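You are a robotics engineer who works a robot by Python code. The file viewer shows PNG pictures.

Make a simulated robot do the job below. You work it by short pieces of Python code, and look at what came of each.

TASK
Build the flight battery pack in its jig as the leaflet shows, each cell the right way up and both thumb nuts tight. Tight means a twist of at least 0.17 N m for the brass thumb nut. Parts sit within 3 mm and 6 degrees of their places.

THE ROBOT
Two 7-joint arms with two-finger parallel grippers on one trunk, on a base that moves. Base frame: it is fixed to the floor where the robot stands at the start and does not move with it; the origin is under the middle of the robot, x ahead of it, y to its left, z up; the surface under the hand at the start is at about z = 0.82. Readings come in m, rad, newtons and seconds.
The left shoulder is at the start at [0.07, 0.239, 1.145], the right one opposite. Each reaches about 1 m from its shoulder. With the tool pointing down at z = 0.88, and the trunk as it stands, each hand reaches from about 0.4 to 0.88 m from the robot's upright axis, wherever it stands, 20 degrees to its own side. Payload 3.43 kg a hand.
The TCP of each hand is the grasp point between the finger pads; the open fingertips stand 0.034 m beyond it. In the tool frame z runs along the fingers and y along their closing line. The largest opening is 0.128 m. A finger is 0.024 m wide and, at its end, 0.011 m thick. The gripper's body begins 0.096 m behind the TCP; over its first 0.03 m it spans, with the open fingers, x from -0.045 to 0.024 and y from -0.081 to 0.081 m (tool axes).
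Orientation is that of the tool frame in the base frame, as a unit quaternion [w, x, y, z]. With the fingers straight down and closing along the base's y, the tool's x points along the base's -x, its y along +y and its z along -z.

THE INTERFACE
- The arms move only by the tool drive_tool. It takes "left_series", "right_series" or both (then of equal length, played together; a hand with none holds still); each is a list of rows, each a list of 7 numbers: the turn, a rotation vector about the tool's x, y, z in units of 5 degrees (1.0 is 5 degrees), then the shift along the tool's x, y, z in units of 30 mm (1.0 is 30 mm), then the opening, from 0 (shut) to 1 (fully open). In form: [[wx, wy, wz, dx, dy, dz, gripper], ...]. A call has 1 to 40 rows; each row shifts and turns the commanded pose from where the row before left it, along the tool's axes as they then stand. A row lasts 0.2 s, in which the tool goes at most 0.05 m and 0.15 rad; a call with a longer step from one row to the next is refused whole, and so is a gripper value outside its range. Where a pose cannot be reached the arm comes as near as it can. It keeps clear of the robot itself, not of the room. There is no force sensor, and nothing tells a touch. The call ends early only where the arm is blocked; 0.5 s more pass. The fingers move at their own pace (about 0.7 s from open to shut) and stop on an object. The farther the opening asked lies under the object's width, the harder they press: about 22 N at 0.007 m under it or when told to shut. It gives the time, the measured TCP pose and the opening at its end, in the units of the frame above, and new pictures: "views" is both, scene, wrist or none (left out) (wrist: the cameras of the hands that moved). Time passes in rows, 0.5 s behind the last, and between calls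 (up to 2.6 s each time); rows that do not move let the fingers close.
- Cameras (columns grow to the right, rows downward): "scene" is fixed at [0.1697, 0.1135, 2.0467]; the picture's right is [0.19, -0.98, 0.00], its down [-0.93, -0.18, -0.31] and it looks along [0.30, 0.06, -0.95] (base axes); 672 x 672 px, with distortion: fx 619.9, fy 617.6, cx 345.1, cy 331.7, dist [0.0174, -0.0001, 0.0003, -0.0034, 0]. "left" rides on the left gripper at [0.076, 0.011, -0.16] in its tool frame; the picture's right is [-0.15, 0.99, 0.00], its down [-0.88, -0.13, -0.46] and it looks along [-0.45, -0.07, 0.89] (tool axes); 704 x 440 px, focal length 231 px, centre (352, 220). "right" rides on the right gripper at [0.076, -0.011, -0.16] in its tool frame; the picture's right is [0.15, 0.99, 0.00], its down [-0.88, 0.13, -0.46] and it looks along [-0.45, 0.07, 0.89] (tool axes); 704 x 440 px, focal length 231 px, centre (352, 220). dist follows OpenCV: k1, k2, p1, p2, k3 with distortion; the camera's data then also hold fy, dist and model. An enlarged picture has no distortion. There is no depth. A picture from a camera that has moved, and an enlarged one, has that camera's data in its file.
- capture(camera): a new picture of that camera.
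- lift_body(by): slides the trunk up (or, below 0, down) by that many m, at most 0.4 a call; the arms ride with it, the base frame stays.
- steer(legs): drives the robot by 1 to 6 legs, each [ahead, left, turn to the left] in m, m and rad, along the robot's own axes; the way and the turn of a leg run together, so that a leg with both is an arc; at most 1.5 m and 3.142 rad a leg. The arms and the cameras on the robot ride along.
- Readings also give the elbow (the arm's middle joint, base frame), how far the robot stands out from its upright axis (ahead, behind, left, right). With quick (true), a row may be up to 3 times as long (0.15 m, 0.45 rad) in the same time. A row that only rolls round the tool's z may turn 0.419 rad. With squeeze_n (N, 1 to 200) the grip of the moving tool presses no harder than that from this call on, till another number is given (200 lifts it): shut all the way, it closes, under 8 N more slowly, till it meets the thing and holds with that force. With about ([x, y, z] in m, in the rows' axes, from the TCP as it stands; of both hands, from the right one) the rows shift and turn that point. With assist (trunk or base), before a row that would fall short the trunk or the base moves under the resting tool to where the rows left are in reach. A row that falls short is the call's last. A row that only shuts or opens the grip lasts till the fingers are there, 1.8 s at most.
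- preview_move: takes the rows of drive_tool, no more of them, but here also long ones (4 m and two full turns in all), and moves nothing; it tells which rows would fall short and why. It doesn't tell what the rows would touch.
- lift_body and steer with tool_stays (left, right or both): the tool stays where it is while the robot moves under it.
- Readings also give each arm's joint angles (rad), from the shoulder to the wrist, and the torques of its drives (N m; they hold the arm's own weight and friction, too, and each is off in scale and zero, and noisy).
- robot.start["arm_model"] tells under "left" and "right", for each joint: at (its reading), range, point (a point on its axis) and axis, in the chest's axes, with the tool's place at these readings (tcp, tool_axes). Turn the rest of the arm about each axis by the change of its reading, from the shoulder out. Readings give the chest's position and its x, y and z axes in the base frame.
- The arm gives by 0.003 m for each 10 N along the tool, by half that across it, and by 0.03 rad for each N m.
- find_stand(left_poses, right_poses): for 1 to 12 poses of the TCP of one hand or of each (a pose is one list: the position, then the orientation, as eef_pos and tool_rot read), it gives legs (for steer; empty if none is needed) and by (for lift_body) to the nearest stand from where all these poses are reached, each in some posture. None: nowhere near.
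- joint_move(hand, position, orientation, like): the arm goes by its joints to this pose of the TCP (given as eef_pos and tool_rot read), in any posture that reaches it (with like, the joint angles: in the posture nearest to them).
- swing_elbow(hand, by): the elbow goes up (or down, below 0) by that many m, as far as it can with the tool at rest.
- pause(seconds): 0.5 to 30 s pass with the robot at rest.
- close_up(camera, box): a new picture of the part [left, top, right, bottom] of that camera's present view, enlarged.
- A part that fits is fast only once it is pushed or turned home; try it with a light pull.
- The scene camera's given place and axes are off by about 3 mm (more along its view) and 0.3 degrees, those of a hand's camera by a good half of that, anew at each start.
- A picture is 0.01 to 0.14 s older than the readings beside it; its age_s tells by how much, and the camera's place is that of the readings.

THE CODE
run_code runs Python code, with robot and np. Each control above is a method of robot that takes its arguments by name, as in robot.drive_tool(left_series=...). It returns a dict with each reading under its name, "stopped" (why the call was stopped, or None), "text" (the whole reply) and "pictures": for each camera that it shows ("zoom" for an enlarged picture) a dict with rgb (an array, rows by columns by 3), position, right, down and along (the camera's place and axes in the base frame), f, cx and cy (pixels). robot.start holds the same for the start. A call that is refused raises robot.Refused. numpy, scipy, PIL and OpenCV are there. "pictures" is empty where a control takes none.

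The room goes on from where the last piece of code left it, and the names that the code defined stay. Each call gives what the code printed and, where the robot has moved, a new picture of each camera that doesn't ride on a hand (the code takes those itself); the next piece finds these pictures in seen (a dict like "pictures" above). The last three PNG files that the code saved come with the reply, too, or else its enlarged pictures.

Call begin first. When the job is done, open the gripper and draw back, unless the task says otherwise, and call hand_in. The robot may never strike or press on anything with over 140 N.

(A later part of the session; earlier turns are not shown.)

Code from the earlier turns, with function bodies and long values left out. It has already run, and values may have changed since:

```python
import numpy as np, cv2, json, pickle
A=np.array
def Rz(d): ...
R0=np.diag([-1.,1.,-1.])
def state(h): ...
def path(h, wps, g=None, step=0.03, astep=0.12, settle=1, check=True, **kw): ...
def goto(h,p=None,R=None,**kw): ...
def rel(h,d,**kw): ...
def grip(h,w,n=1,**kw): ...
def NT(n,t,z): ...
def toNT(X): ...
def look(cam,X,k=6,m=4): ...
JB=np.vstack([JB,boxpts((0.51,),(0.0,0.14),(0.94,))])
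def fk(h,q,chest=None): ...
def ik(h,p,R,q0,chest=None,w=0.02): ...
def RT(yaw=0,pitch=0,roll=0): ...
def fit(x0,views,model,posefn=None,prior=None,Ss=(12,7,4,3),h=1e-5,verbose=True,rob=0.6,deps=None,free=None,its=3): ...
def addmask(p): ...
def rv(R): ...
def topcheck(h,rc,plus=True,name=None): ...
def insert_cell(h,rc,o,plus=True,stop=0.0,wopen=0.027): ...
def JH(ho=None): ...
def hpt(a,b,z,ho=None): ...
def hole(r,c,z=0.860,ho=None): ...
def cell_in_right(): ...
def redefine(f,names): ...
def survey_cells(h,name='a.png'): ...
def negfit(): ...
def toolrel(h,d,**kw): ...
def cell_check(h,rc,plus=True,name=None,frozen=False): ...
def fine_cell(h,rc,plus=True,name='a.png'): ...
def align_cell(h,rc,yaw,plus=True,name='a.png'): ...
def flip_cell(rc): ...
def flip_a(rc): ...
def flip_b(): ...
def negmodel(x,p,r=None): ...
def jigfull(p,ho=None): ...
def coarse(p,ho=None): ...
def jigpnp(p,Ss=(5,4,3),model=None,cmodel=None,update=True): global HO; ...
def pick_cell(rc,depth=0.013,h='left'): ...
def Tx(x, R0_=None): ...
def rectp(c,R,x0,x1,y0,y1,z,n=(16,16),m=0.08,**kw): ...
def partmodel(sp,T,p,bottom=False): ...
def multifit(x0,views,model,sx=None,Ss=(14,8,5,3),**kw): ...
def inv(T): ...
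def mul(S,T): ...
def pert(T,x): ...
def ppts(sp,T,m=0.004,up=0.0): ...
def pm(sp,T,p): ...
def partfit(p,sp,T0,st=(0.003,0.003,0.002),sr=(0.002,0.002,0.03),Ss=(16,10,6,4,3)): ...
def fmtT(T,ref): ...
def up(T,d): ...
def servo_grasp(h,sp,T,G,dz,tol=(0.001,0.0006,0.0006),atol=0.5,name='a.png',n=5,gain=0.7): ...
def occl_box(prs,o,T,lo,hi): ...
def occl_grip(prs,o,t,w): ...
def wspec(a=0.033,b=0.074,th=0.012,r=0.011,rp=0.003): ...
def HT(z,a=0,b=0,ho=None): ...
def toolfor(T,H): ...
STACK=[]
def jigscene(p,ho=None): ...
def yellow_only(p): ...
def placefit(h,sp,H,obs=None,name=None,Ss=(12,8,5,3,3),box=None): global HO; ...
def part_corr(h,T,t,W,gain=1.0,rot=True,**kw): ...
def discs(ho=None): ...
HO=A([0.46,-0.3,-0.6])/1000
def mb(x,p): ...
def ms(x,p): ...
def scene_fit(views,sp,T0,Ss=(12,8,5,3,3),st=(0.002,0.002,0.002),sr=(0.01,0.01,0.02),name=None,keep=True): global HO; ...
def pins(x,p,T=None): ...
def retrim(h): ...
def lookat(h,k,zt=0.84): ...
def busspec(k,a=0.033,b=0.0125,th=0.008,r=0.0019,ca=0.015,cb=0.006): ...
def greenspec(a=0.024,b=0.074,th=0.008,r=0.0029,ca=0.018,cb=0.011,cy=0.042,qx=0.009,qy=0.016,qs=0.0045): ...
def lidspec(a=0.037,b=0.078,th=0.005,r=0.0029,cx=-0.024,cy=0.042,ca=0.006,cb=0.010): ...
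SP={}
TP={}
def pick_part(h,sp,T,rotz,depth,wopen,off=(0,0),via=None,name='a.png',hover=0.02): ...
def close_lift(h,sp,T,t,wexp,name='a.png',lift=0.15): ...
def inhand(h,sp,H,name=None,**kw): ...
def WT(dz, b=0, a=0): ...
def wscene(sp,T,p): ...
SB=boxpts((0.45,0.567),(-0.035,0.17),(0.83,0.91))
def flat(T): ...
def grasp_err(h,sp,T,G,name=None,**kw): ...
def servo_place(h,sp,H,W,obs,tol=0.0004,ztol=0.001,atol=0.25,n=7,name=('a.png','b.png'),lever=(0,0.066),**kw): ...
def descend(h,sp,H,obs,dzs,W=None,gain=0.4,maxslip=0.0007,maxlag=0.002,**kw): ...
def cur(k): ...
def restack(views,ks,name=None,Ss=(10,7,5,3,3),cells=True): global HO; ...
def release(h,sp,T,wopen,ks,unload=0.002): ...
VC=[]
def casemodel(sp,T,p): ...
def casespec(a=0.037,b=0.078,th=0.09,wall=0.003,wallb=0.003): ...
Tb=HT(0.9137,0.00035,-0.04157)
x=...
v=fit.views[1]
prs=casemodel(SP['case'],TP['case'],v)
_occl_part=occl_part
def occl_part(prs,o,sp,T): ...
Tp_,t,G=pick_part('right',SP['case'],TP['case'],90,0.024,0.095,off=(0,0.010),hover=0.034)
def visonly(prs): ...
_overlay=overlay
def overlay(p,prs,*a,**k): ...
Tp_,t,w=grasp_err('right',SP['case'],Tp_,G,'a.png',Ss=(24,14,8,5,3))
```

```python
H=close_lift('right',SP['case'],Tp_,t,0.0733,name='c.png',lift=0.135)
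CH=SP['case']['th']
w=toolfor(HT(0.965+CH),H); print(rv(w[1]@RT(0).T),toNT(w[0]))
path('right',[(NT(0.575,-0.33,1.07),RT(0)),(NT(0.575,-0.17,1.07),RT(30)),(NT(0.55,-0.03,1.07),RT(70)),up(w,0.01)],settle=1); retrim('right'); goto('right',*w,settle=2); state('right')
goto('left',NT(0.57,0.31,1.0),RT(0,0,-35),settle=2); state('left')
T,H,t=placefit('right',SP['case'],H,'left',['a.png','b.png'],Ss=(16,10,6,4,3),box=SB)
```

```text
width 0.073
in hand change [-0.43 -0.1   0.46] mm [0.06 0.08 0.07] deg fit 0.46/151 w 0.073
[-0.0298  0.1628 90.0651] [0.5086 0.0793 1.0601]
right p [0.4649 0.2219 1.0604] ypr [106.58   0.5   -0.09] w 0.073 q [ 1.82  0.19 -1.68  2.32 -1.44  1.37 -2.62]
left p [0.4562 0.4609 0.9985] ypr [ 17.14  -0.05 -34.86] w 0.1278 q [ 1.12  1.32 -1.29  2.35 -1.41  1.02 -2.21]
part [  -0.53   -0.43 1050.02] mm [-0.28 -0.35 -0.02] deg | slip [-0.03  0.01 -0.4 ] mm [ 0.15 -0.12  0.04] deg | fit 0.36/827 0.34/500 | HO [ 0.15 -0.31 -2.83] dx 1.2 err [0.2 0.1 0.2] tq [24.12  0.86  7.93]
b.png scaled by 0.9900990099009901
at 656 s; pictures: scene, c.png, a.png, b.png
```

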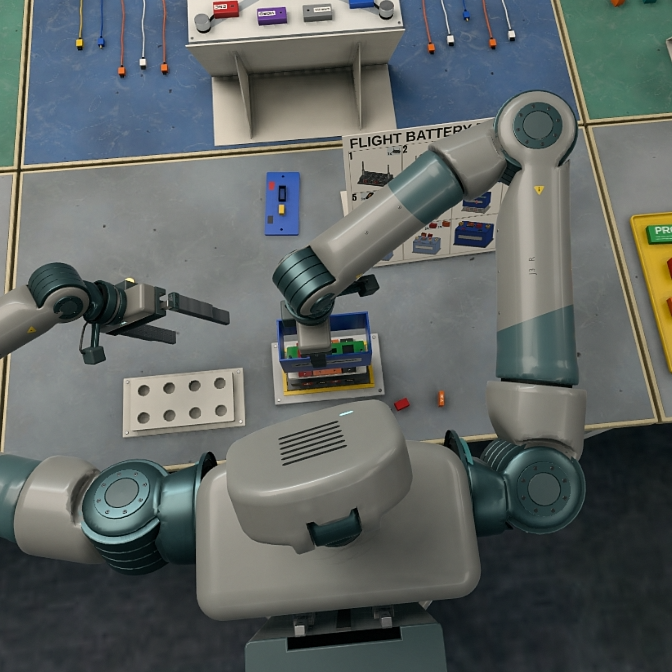

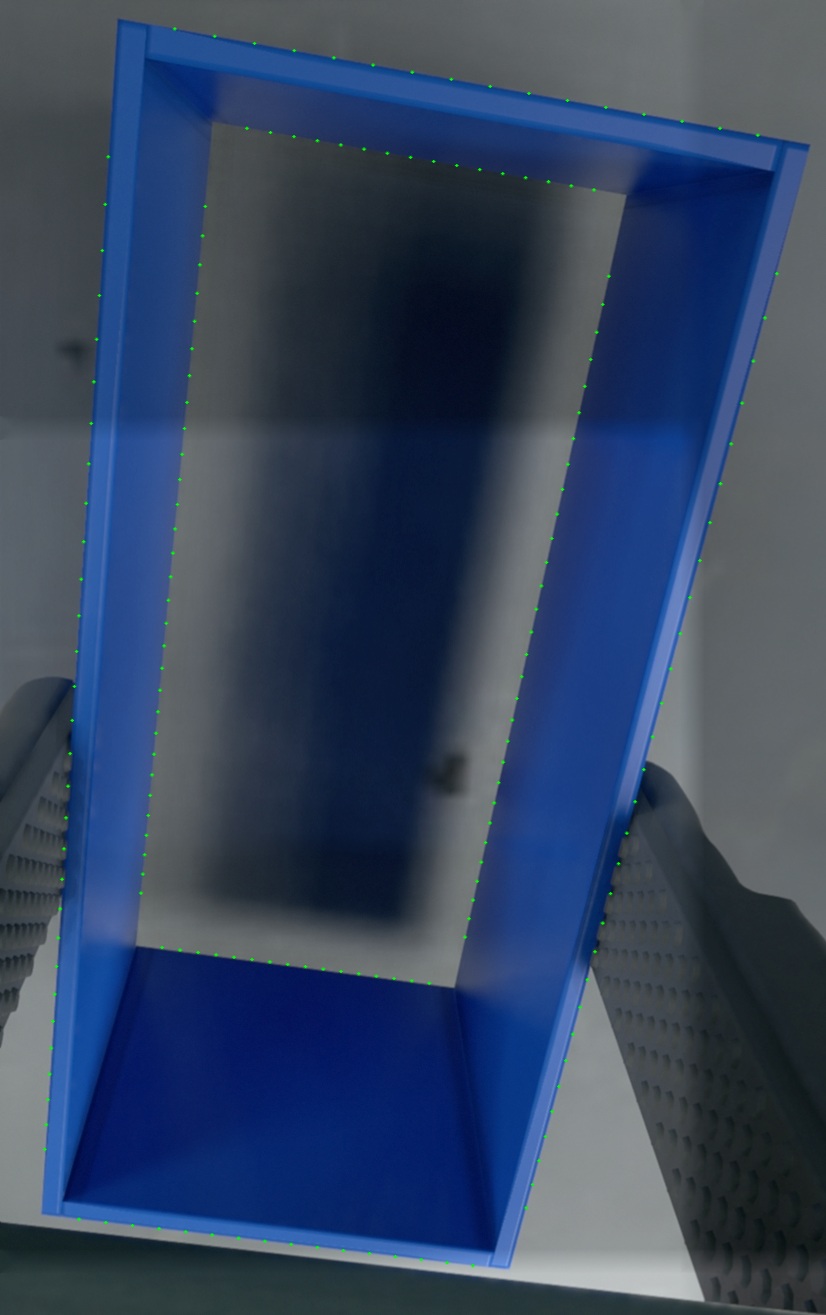

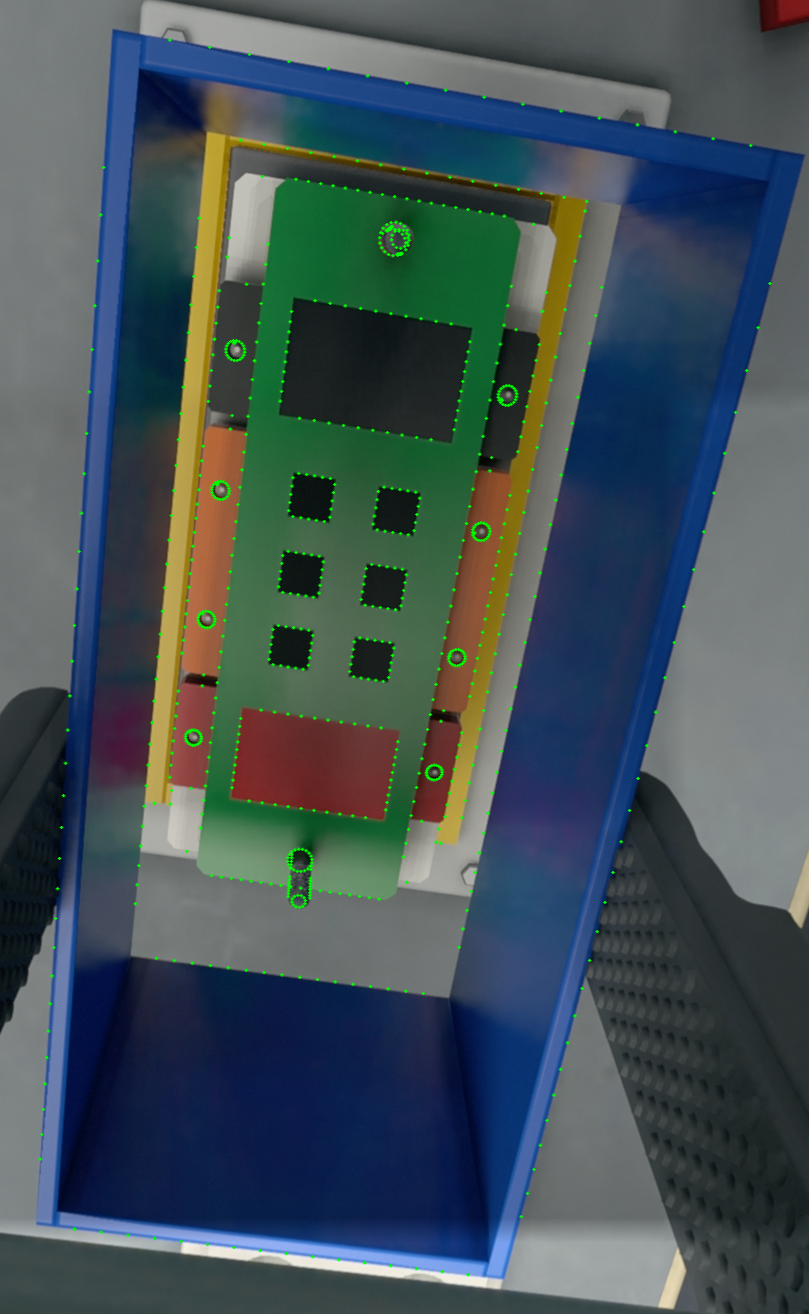

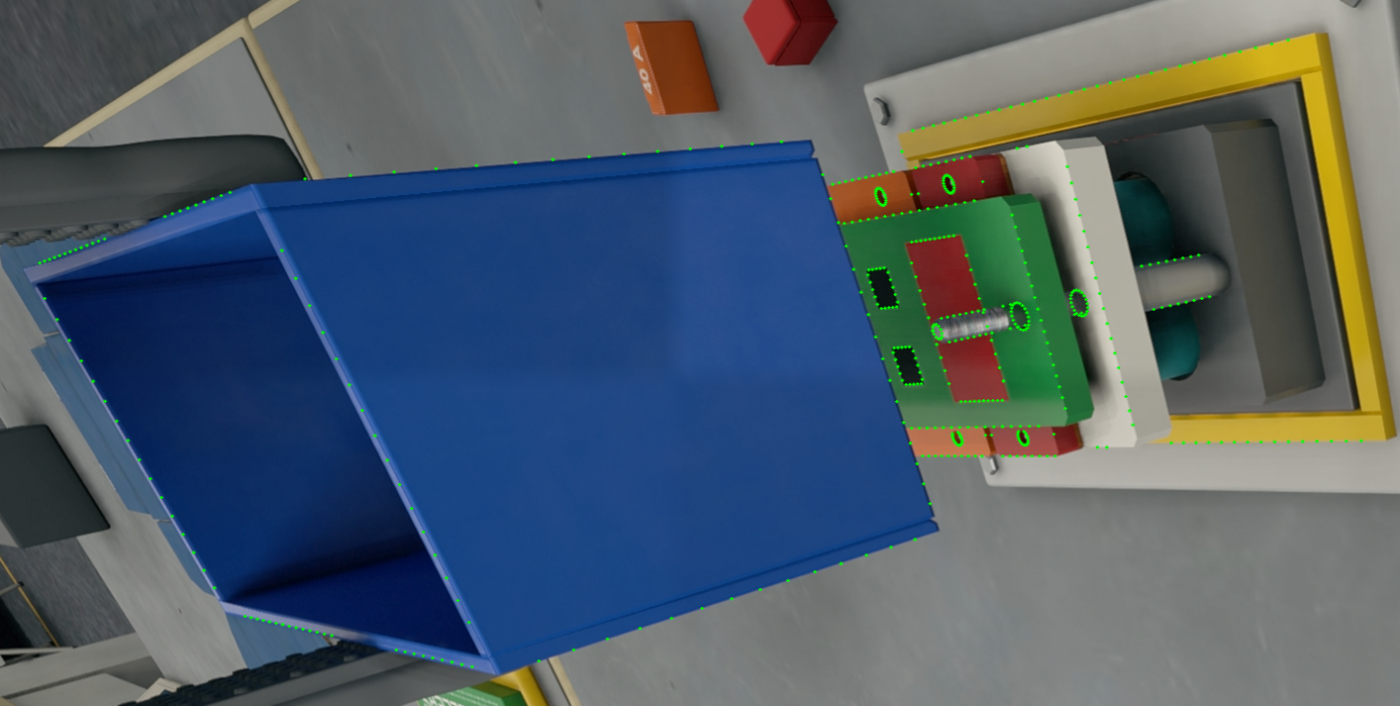

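```python
T,H,t=servo_place('right',SP['case'],H,lambda:HT(0.9255+CH,0.0002,0.0002),'left',tol=0.00055,ztol=0.002,atol=0.17,box=SB,lever=(0,0.075),Ss=(16,10,6,4,3))
```

```text
part [  -0.54   -0.44 1050.02] mm [-0.27 -0.35 -0.02] deg | slip [ 0.   -0.   -0.01] mm [ 0.  0. -0.] deg | fit 0.35/827 0.35/503 | HO [ 0.15 -0.31 -2.88] dx 1.2 err [0.2 0.1 0.2] tq [24.12  0.86  7.93]
b.png scaled by 0.9893992932862191
   ends [-0.19 -1.05 38.57] [-0.24 -1.05 39.28]
part [   0.15    0.19 1014.21] mm [ 0.02 -0.3  -0.04] deg | slip [ 0.01  0.01 -0.19] mm [-0.19 -0.02 -0.  ] deg | fit 0.29/773 0.21/228 | HO [ 0.11 -0.32 -3.79] dx 1.5 err [-0.9 -0.3 -0.7] tq [23.68  0.72  7.51]
   ends [0.44 0.03 3.15] [0.34 0.03 3.08]
part [   0.36    1.2  1010.94] mm [ 0.05  0.35 -0.06] deg | slip [-0.01 -0.02 -0.08] mm [ 0.02  0.07 -0.02] deg | fit 0.29/754 0.22/200 | HO [ 0.13 -0.34 -3.66] dx 0.9 err [-0.1  1.4 -0.9] tq [23.9   0.4   7.84]
   ends [-0.28  1.07 -0.1 ] [-0.44  1.08 -0.23]
part [   0.17    0.42 1010.91] mm [ 0.05  0.25 -0.06] deg | slip [-0.    0.01 -0.  ] mm [-0.01 -0.07  0.  ] deg | fit 0.29/762 0.22/205 | HO [ 0.1  -0.38 -3.25] dx 0.9 err [-0.1  0.7 -1.1] tq [23.63  0.95  8.13]
   ends [-0.32  0.29 -0.13] [-0.47  0.29 -0.25]
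part [   0.18    0.44 1010.93] mm [ 0.04  0.25 -0.06] deg | slip [0.   0.   0.01] mm [-0.01  0.    0.  ] deg | fit 0.31/773 0.23/206 | HO [ 0.11 -0.42 -3.27] dx 0.8 err [-0.1  0.8 -1.2] tq [23.95  0.71  7.61]
   ends [-0.32  0.29 -0.12] [-0.47  0.29 -0.22]
part [   0.94    0.66 1011.79] mm [-0.08 -0.23 -0.02] deg | slip [-0.   -0.    0.03] mm [ 0.   -0.05  0.03] deg | fit 0.27/749 0.20/206 | HO [ 0.11 -0.44 -3.32] dx 1.0 err [ 0.5  1.3 -0.4] tq [23.57  0.46  7.49]
   ends [1.11 0.34 0.58] [1.07 0.34 0.8 ]
part [   0.77   -0.39 1011.51] mm [-0.04 -0.27 -0.03] deg | slip [-0.   -0.   -0.04] mm [ 0.    0.   -0.01] deg | fit 0.27/737 0.24/226 | HO [ 0.16 -0.45 -2.64] dx 0.9 err [ 0.8  0.5 -0.4] tq [23.47  1.27  7.54]
   ends [ 1.01 -0.65  0.35] [ 0.94 -0.65  0.46]
not converged
at 661 s; pictures: scene, a.png, b.png
```

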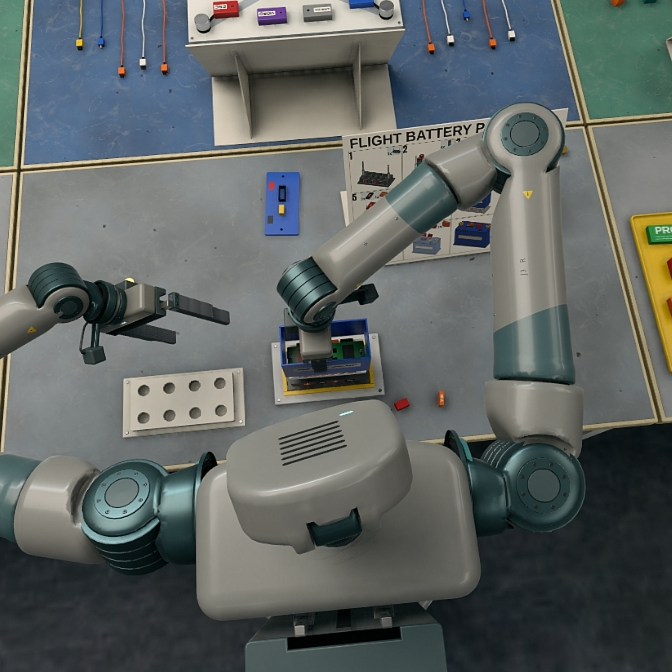

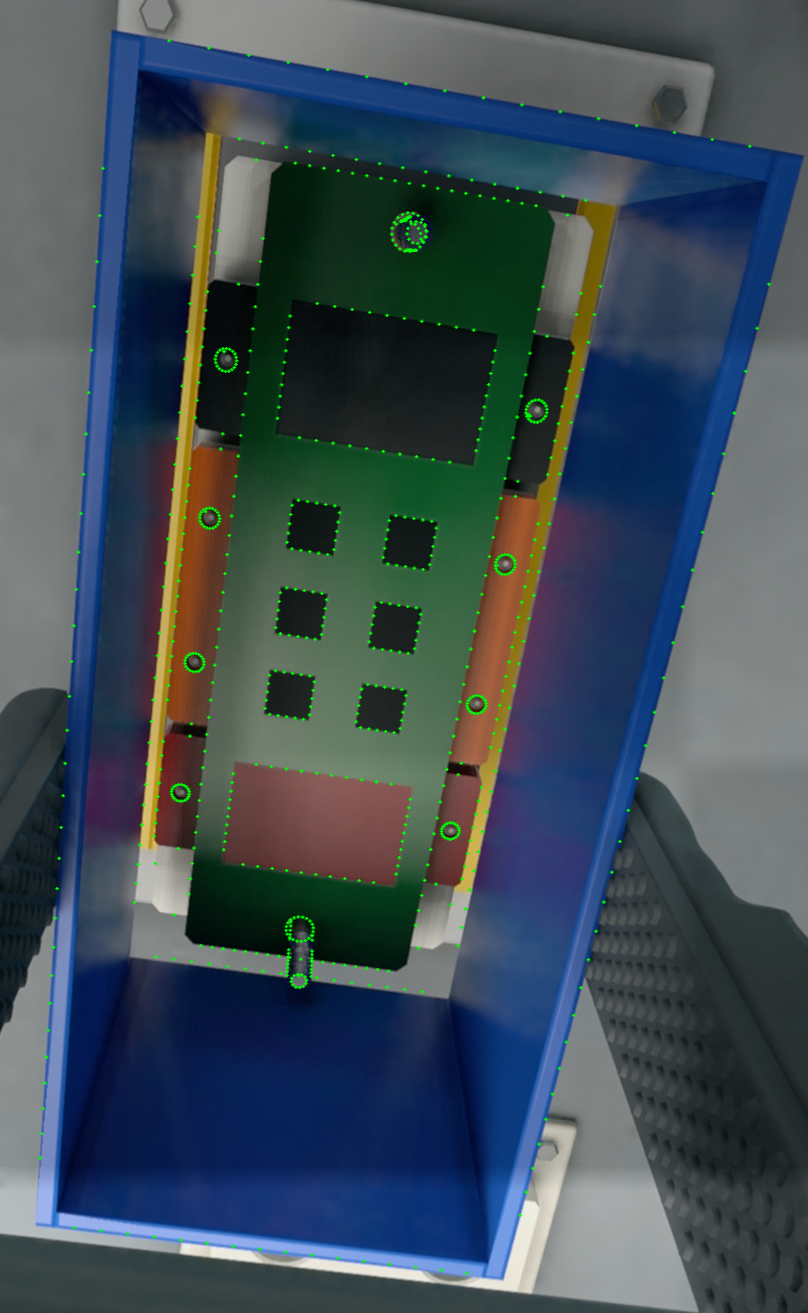

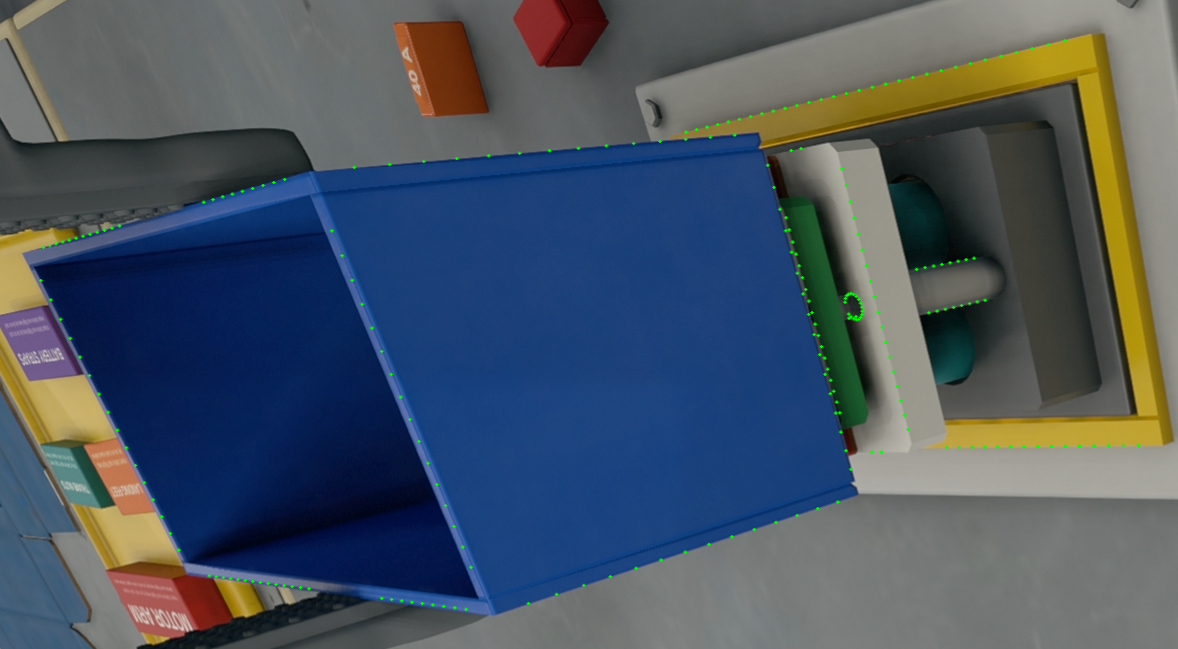

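```python
def descend(h,sp,H,obs,dzs,W=None,gain=0.4,maxslip=0.0007,maxlag=0.002,lev=0.0,**kw):
    T,H,t=placefit(h,sp,H,obs,**kw); z=T[0][2]; Hs=H
    for dz in dzs:
        Wt=HT(0) if W is None else W(); e=(Wt[0]-(T[0]-T[1][:,2]*lev))*gain; e[2]=-dz; z-=dz
        rel(h,e,step=0.003,settle=2); T,H,t=placefit(h,sp,H,obs,**kw)
        sl=np.abs(H[0]-Hs[0]).max(); an=np.abs(rv(Hs[1].T@H[1])).max(); lag=T[0][2]-z
        print('   lag %.1f slip %.2f mm %.2f deg'%(lag*1000,sl*1000,an),'low point',np.round(toNT(T[0]-T[1][:,2]*lev-HT(0)[0])*1000,2))
        if sl>maxslip or an>1.0 or lag>maxlag or placefit.med>0.8: print('HALT'); break
    return T,H,t
kw=dict(name=['a.png','b.png'],box=SB,Ss=(16,10,6,4,3))
T,H,t=descend('right',SP['case'],H,'left',[0.002,0.003,0.003,0.002],W=lambda:HT(0,0.0002,0.0002),gain=0.5,lev=CH,**kw)
```

```text
part [   0.77   -0.39 1011.5 ] mm [-0.04 -0.27 -0.03] deg | slip [0. 0. 0.] mm [-0.  0. -0.] deg | fit 0.26/737 0.24/226 | HO [ 0.17 -0.46 -2.54] dx 0.9 err [ 0.8  0.5 -0.4] tq [23.47  1.27  7.54]
part [  -0.1    -0.21 1009.51] mm [-0.05 -0.16 -0.02] deg | slip [0.01 0.02 0.07] mm [-0.02  0.03 -0.  ] deg | fit 0.30/757 0.23/206 | HO [ 0.13 -0.48 -3.32] dx 0.8 err [ 0.7  0.6 -0.8] tq [23.18  0.53  7.84]
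   lag 0.0 slip 0.07 mm 0.03 deg low point [  0.14  -0.29 923.91]
part [  -0.11    0.12 1006.89] mm [-0.23 -0.22  0.01] deg | slip [-0.04  0.   -0.08] mm [-0.05 -0.07  0.02] deg | fit 0.28/737 0.33/202 | HO [ 0.12 -0.5  -3.32] dx 0.5 err [0.9 0.1 0.2] tq [23.51  0.51  7.56]
   lag 0.4 slip 0.02 mm 0.06 deg low point [  0.22  -0.22 921.29]
part [   0.01    0.19 1003.98] mm [-0.12 -0.19 -0.  ] deg | slip [-0.03 -0.03 -0.07] mm [-0.    0.01  0.01] deg | fit 0.28/744 0.25/193 | HO [ 0.08 -0.53 -3.95] dx 1.2 err [-0.6  1.1  0.1] tq [23.69  0.25  7.57]
   lag 0.5 slip 0.08 mm 0.07 deg low point [  0.29   0.01 918.38]
part [   0.1     0.27 1002.05] mm [-0.01 -0.12 -0.04] deg | slip [0.04 0.03 0.16] mm [ 0.06  0.04 -0.04] deg | fit 0.30/746 0.47/215 | HO [ 0.09 -0.49 -3.27] dx 1.6 err [0.3 0.4 0.2] tq [23.27  0.38  7.58]
   lag 0.5 slip 0.08 mm 0.02 deg low point [  0.29   0.26 916.45]
at 664 s; pictures: scene, a.png, b.png
```

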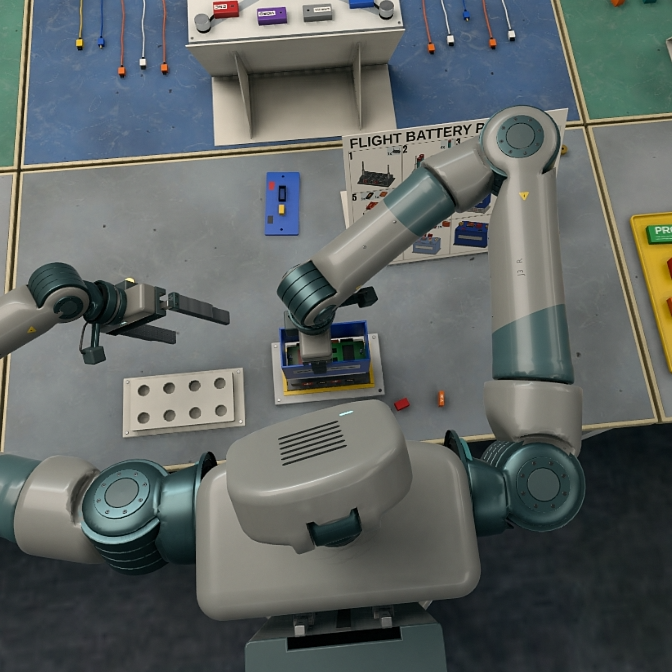

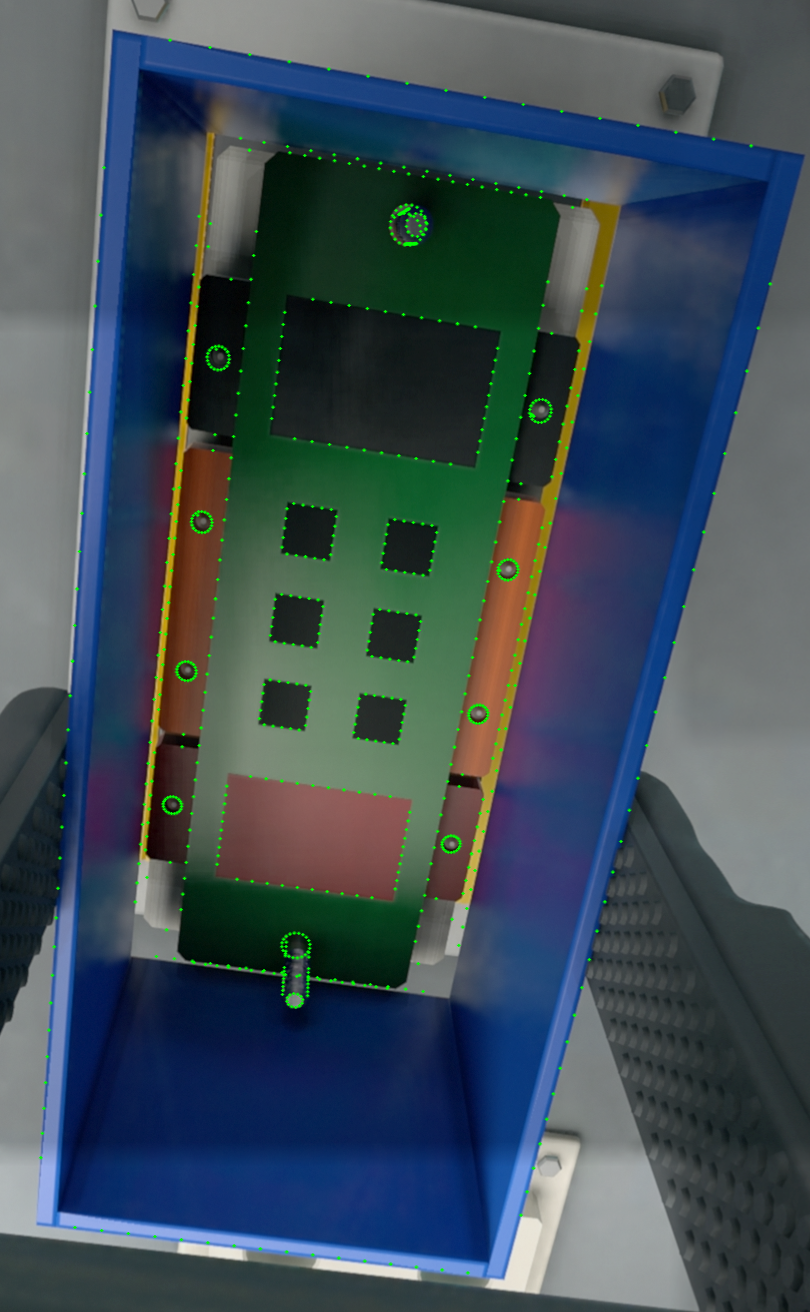

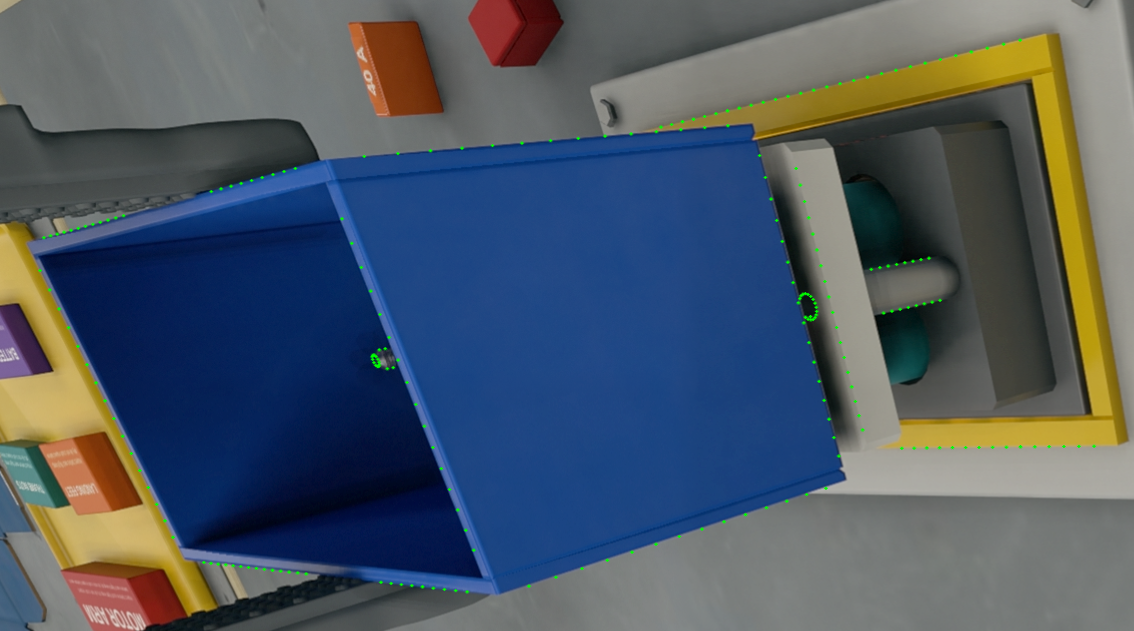

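```python
SP['case']['nobot']=True; SP['case']['sr']=(0.002,0.002,0.02)
T,H,t=descend('right',SP['case'],H,'left',[0.003,0.003,0.003,0.003,0.004,0.012,0.012,0.010,0.004],W=lambda:HT(0,0.0002,0.0002),gain=0.35,lev=CH*0.7,maxlag=0.0025,**kw)
```

```text
part [   0.08    0.28 1001.95] mm [-0.07 -0.1  -0.02] deg | slip [-0.02 -0.02 -0.14] mm [-0.03  0.02  0.02] deg | fit 0.26/658 0.45/216 | HO [ 0.12 -0.47 -3.31] dx 1.6 err [0.3 0.4 0.2] tq [23.27  0.38  7.58]
part [ -0.3    0.49 998.75] mm [-0.09 -0.21 -0.04] deg | slip [ 0.01 -0.02 -0.07] mm [ 0.06  0.06 -0.02] deg | fit 0.22/616 0.31/212 | HO [ 0.21 -0.52 -2.93] dx 1.1 err [-0.2  0.4 -0.2] tq [23.25  0.21  7.73]
   lag -0.2 slip 0.07 mm 0.06 deg low point [ -0.09   0.4  938.83]
part [ -0.2    0.52 995.36] mm [ 0.01 -0.11 -0.06] deg | slip [-0.01 -0.   -0.01] mm [0.03 0.04 0.01] deg | fit 0.23/602 0.23/215 | HO [ 0.22 -0.54 -3.24] dx 1.0 err [-0.5  0.5  0.6] tq [23.93  0.36  7.76]
   lag -0.6 slip 0.08 mm 0.09 deg low point [ -0.08   0.53 935.44]
part [  0.5   -0.68 991.54] mm [ 0.37 -0.12 -0.07] deg | slip [ 0.04 -0.    0.2 ] mm [ 0.2  -0.01 -0.03] deg | fit 0.27/612 0.37/215 | HO [ 0.12 -0.51 -3.82] dx 1.5 err [ 0.9  0.4 -0.4] tq [23.28  0.6   7.41]
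   lag -1.4 slip 0.12 mm 0.29 deg low point [  0.62  -0.3  931.62]
part [ -0.42  -0.48 988.94] mm [ 0.4  -0.14 -0.09] deg | slip [0.01 0.   0.05] mm [ 0.06 -0.01 -0.  ] deg | fit 0.26/612 0.36/218 | HO [ 0.09 -0.46 -3.  ] dx 2.1 err [ 0.2  1.3 -0.5] tq [23.33 -0.06  7.73]
   lag -1.0 slip 0.17 mm 0.35 deg low point [ -0.28  -0.06 929.02]
part [  0.66  -0.53 984.96] mm [ 0.43 -0.12 -0.06] deg | slip [-0.01 -0.01 -0.03] mm [ 0.02 -0.01  0.01] deg | fit 0.26/616 0.36/246 | HO [ 0.1  -0.39 -3.67] dx 2.2 err [ 0.3  0.4 -0.6] tq [23.64  0.82  7.29]
   lag -1.0 slip 0.14 mm 0.37 deg low point [  0.79  -0.08 925.04]
part [ -0.33   0.62 973.01] mm [ 0.38 -0.18 -0.07] deg | slip [ 0.   -0.01  0.  ] mm [-0.02  0.01 -0.01] deg | fit 0.22/592 0.30/309 | HO [ 0.1  -0.34 -3.  ] dx 2.3 err [ 0.6  0.4 -0. ] tq [23.69  0.31  7.7 ]
   lag -0.9 slip 0.14 mm 0.35 deg low point [ -0.14   1.01 913.09]
part [ -0.28  -0.27 960.82] mm [ 0.35 -0.08 -0.07] deg | slip [-0.02 -0.   -0.07] mm [-0.03 -0.01  0.01] deg | fit 0.23/611 0.21/444 | HO [ 0.15 -0.37 -3.18] dx 1.4 err [ 0.4  0.4 -0.5] tq [23.8   0.54  7.35]
   lag -1.1 slip 0.07 mm 0.32 deg low point [ -0.2   0.1 900.9]
part [  0.72   0.02 951.03] mm [ 0.26 -0.05 -0.05] deg | slip [ 0.01 -0.02 -0.  ] mm [-0.01  0.03  0.01] deg | fit 0.25/624 0.18/523 | HO [ 0.15 -0.44 -3.66] dx 1.2 err [ 0.7  0.4 -0.3] tq [23.67 -0.27  7.68]
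   lag -0.9 slip 0.07 mm 0.31 deg low point [  0.77   0.29 891.11]
part [ -0.28   0.19 947.58] mm [ 0.32 -0.13 -0.05] deg | slip [ 0.   -0.01 -0.01] mm [0.02 0.02 0.01] deg | fit 0.27/634 0.22/569 | HO [ 0.13 -0.54 -3.03] dx 1.2 err [-0.3  0.9 -0.1] tq [23.46 -0.23  7.89]
   lag -0.4 slip 0.08 mm 0.32 deg low point [ -0.14   0.53 887.67]
at 674 s; pictures: scene, a.png, b.png
```

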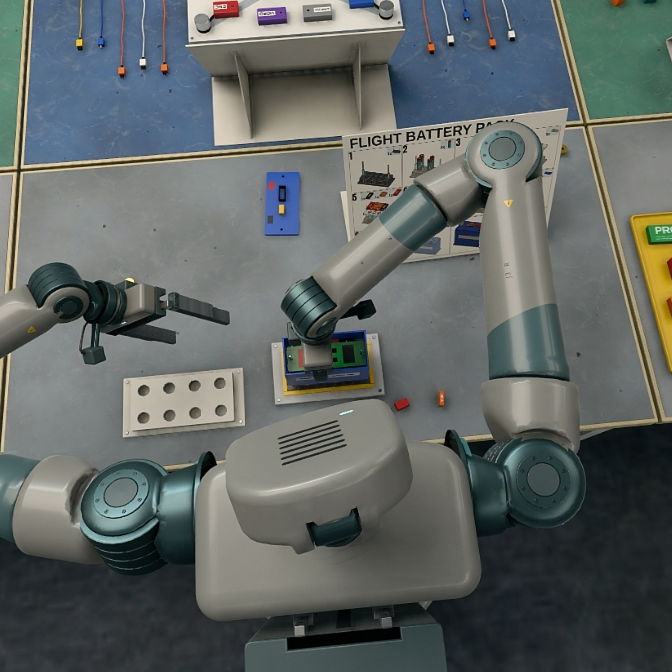

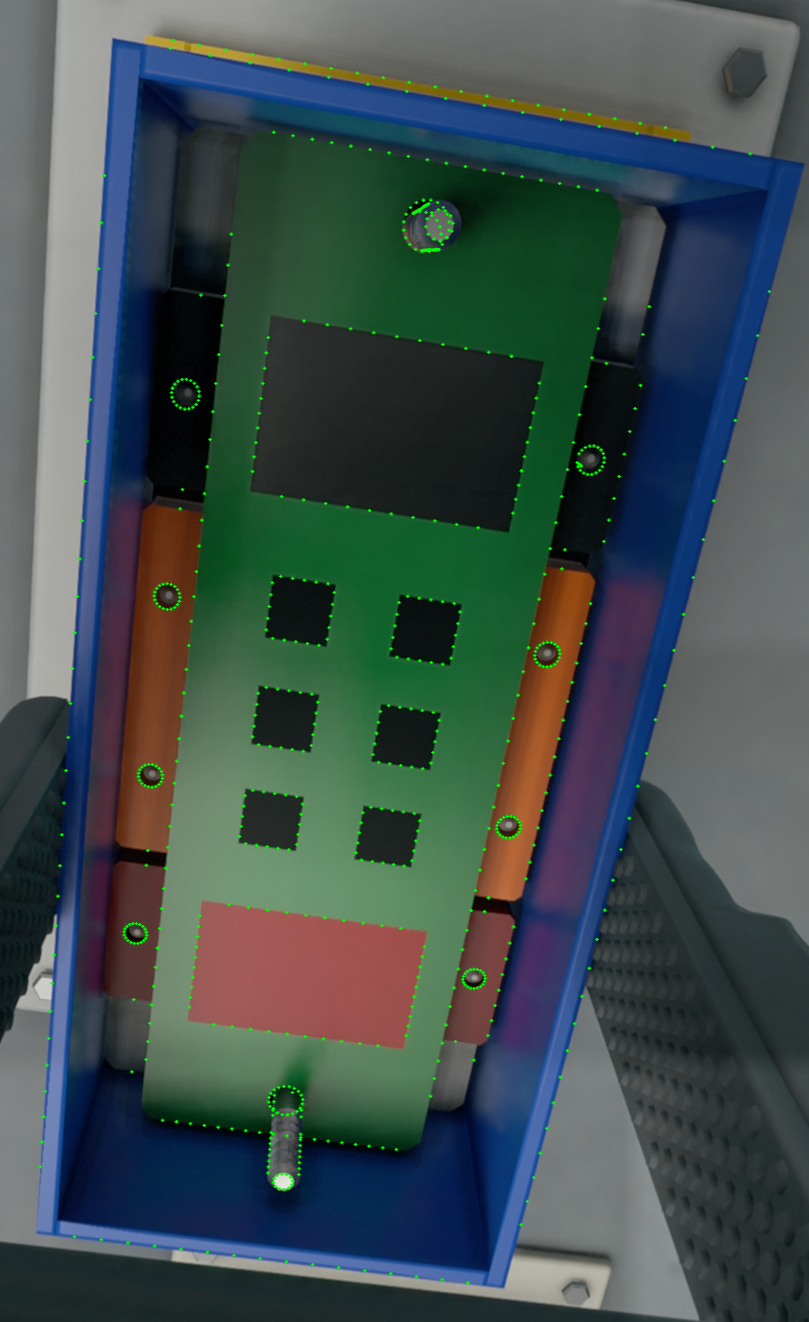

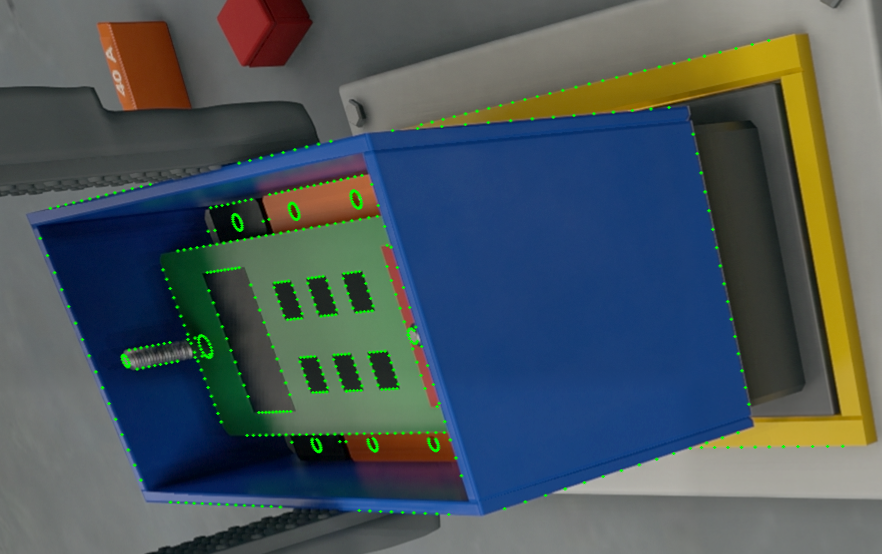

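```python
T,H,t=descend('right',SP['case'],H,'left',[0.003,0.003,0.008,0.008,0.002,0.002,0.0015,0.0015,0.001],W=lambda:HT(0,0.0001,0.0),gain=0.3,lev=CH*0.8,maxlag=0.0022,**kw)
```

```text
part [ -0.28   0.19 947.57] mm [ 0.33 -0.12 -0.05] deg | slip [ 0.    0.   -0.01] mm [0.   0.01 0.  ] deg | fit 0.25/638 0.22/571 | HO [ 0.13 -0.55 -3.1 ] dx 1.2 err [-0.3  0.9 -0.1] tq [23.46 -0.23  7.89]
part [ -0.35   0.22 944.74] mm [ 0.3  -0.04 -0.06] deg | slip [0.01 0.01 0.02] mm [-0.01  0.01 -0.  ] deg | fit 0.28/635 0.22/592 | HO [ 0.15 -0.51 -2.96] dx 1.2 err [ 0.5  0.8 -0.5] tq [23.78 -0.1   7.79]
   lag 0.2 slip 0.02 mm 0.01 deg low point [ -0.3    0.58 876.26]
part [  0.21  -0.6  940.99] mm [ 0.28 -0.04 -0.07] deg | slip [-0.    0.    0.02] mm [-0.    0.02 -0.  ] deg | fit 0.29/633 0.23/616 | HO [ 0.15 -0.5  -3.15] dx 1.2 err [ 1.   0.3 -0.7] tq [23.75 -0.1   7.43]
   lag -0.6 slip 0.04 mm 0.03 deg low point [  0.26  -0.27 872.51]
part [  0.6   -0.92 932.82] mm [ 0.28 -0.02 -0.04] deg | slip [-0.    0.01  0.05] mm [-0.03  0.01 -0.01] deg | fit 0.29/612 0.22/688 | HO [ 0.17 -0.54 -2.67] dx 1.1 err [ 0.9 -1.1 -1.8] tq [24.    0.69  7.38]
   lag -0.7 slip 0.09 mm 0.04 deg low point [  0.62  -0.58 864.34]
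part [  0.37  -1.   924.75] mm [ 0.36  0.05 -0.05] deg | slip [ 0.02 -0.02 -0.08] mm [0.01 0.   0.01] deg | fit 0.29/610 0.27/725 | HO [ 0.17 -0.6  -3.04] dx 1.8 err [ 1.  -0.7 -0.9] tq [24.2  -0.52  7.03]
   lag -0.8 slip 0.02 mm 0.05 deg low point [  0.31  -0.58 856.27]
part [  0.37  -0.97 922.68] mm [ 0.31  0.   -0.06] deg | slip [ 0.   -0.   -0.01] mm [ 0.02 -0.01 -0.  ] deg | fit 0.29/604 0.26/728 | HO [ 0.19 -0.54 -2.79] dx 1.0 err [ 0.3 -0.   0.3] tq [23.45 -0.3   7.67]
   lag -0.9 slip 0.03 mm 0.04 deg low point [  0.37  -0.6  854.2 ]
part [  0.33  -0.92 921.6 ] mm [ 0.43 -0.07 -0.06] deg | slip [-0.   -0.01  0.04] mm [0.08 0.03 0.01] deg | fit 0.31/611 0.29/736 | HO [ 0.13 -0.63 -3.03] dx 1.1 err [ 1.4 -0.5 -0.8] tq [23.37 -0.29  7.63]
   lag 0.0 slip 0.04 mm 0.07 deg low point [  0.41  -0.4  853.12]
part [  0.27  -0.11 921.26] mm [ 0.39  0.08 -0.04] deg | slip [0.02 0.   0.1 ] mm [ 0.01 -0.01 -0.02] deg | fit 0.30/593 0.29/742 | HO [ 0.13 -0.53 -2.66] dx 0.9 err [ 1.6 -0.9  0.4] tq [23.3   0.15  6.7 ]
   lag 1.2 slip 0.14 mm 0.07 deg low point [  0.18   0.35 852.78]
part [  0.26  -0.11 921.26] mm [ 0.39  0.06 -0.04] deg | slip [-0.  0.  0.] mm [ 0.   -0.01  0.  ] deg | fit 0.30/590 0.28/737 | HO [ 0.11 -0.52 -2.61] dx 0.9 err [ 1.6 -0.7  1.9] tq [20.86  0.74  4.81]
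   lag 2.7 slip 0.14 mm 0.07 deg low point [  0.19   0.36 852.78]
HALT
at 681 s; pictures: scene, a.png, b.png
```

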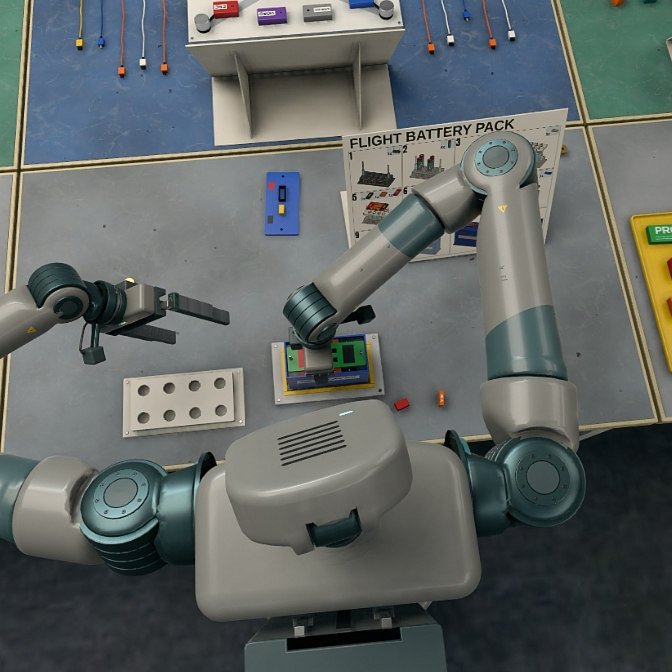

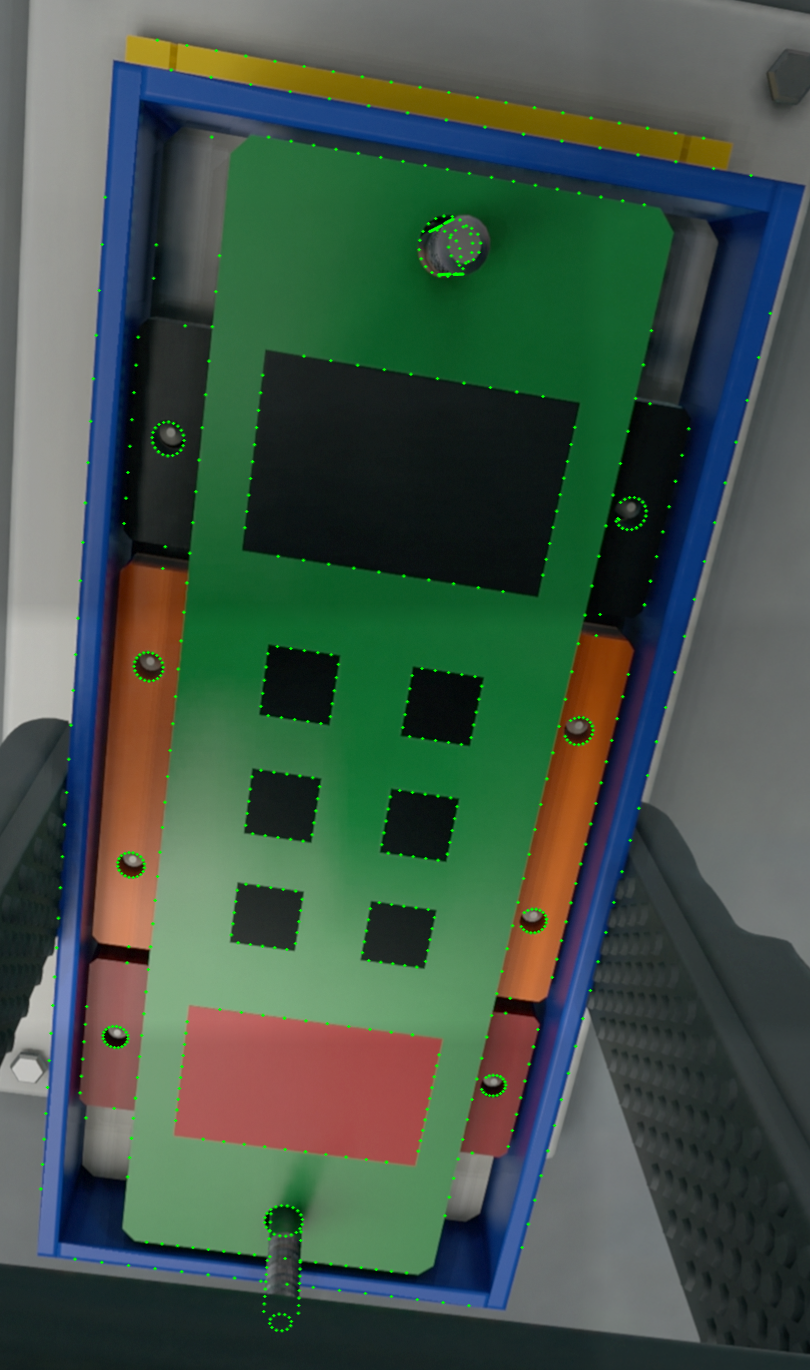

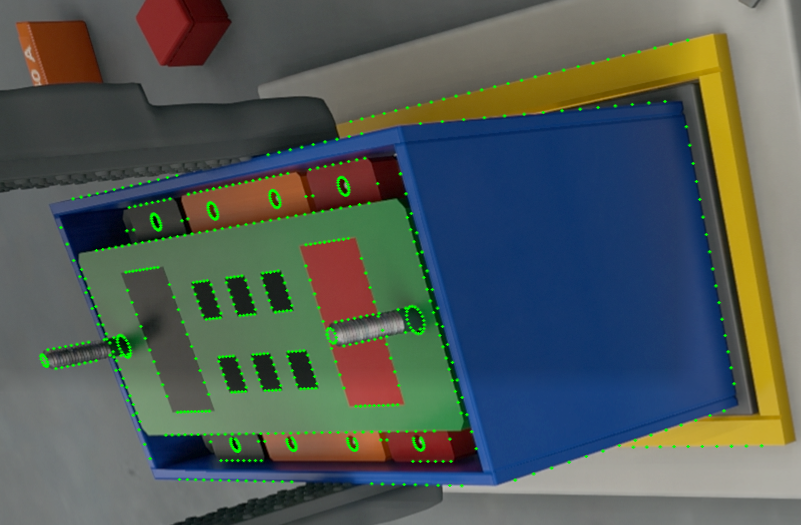

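```python
rel('right',[0,0,0.002],step=0.002); grip('right',0.092,n=2); rel('right',[0,0,0.035],step=0.009,settle=0); rel('right',[0,0,0.06],settle=2)
STACK.append((dict(SP['case'],ho=HO.copy()),T))
pa=addmask(look('right',SB)); pb=addmask(look('left',SB)); retrim('right')
goto('right',NT(0.53,0.06,1.03),RT(0),settle=2); grip('right',0.128); pc=addmask(look('right',JB))
restack([pa,pb,pc],[4,5],['a.png','b.png','c.png'])
path('right',[(NT(0.575,-0.15,1.07),RT(0)),(NT(0.56,-0.36,1.08),RT(0))])
SP['lid']['sr']=(0.005,0.003,0.02)
Tp_,t,G=pick_part('left',SP['lid'],TP['lid'],90,0.0046,0.092,via=[(NT(0.65,0.30,1.04),RT(0))])
```

```text
fit n/med|r|: 719/0.26 750/0.25 684/0.28
  stack 4 [  0.32  -0.29 921.6 ] mm [-0.09  0.08 -0.06] deg
  stack 5 [  0.29  -0.01 921.4 ] mm [ 0.44  0.22 -0.02] deg
  HO [ 0.1747 -0.4345 -3.0163]
left p [0.8228 0.3875 0.8882] ypr [11.82 -0.01  0.11] w 0.092 q [ 1.32  0.21 -1.49  1.03 -1.79  1.47 -2.39]
tool-wanted (tool axes) [ -1.16   2.07 -34.01] mm [-0.1   0.07 -0.47] deg fit 0.16/208 part z 0.8247 err [0. 0. 0.]
tool-wanted (tool axes) [  0.16  -0.17 -19.86] mm [-0.01  0.01  0.04] deg fit 0.19/208 part z 0.8258 err [-1.2 -2.   0.2]
tool-wanted (tool axes) [ 0.19  0.39 -3.33] mm [-0.03  0.01  0.03] deg fit 0.22/190 part z 0.8256 err [-1.9  0.2  0.8]
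tool-wanted (tool axes) [-0.14 -0.39 -0.02] mm [-0.14  0.13  0.05] deg fit 0.25/190 part z 0.8256 err [-1.1 -0.3  0.4]
at 703 s; pictures: scene, b.png, c.png, a.png
```

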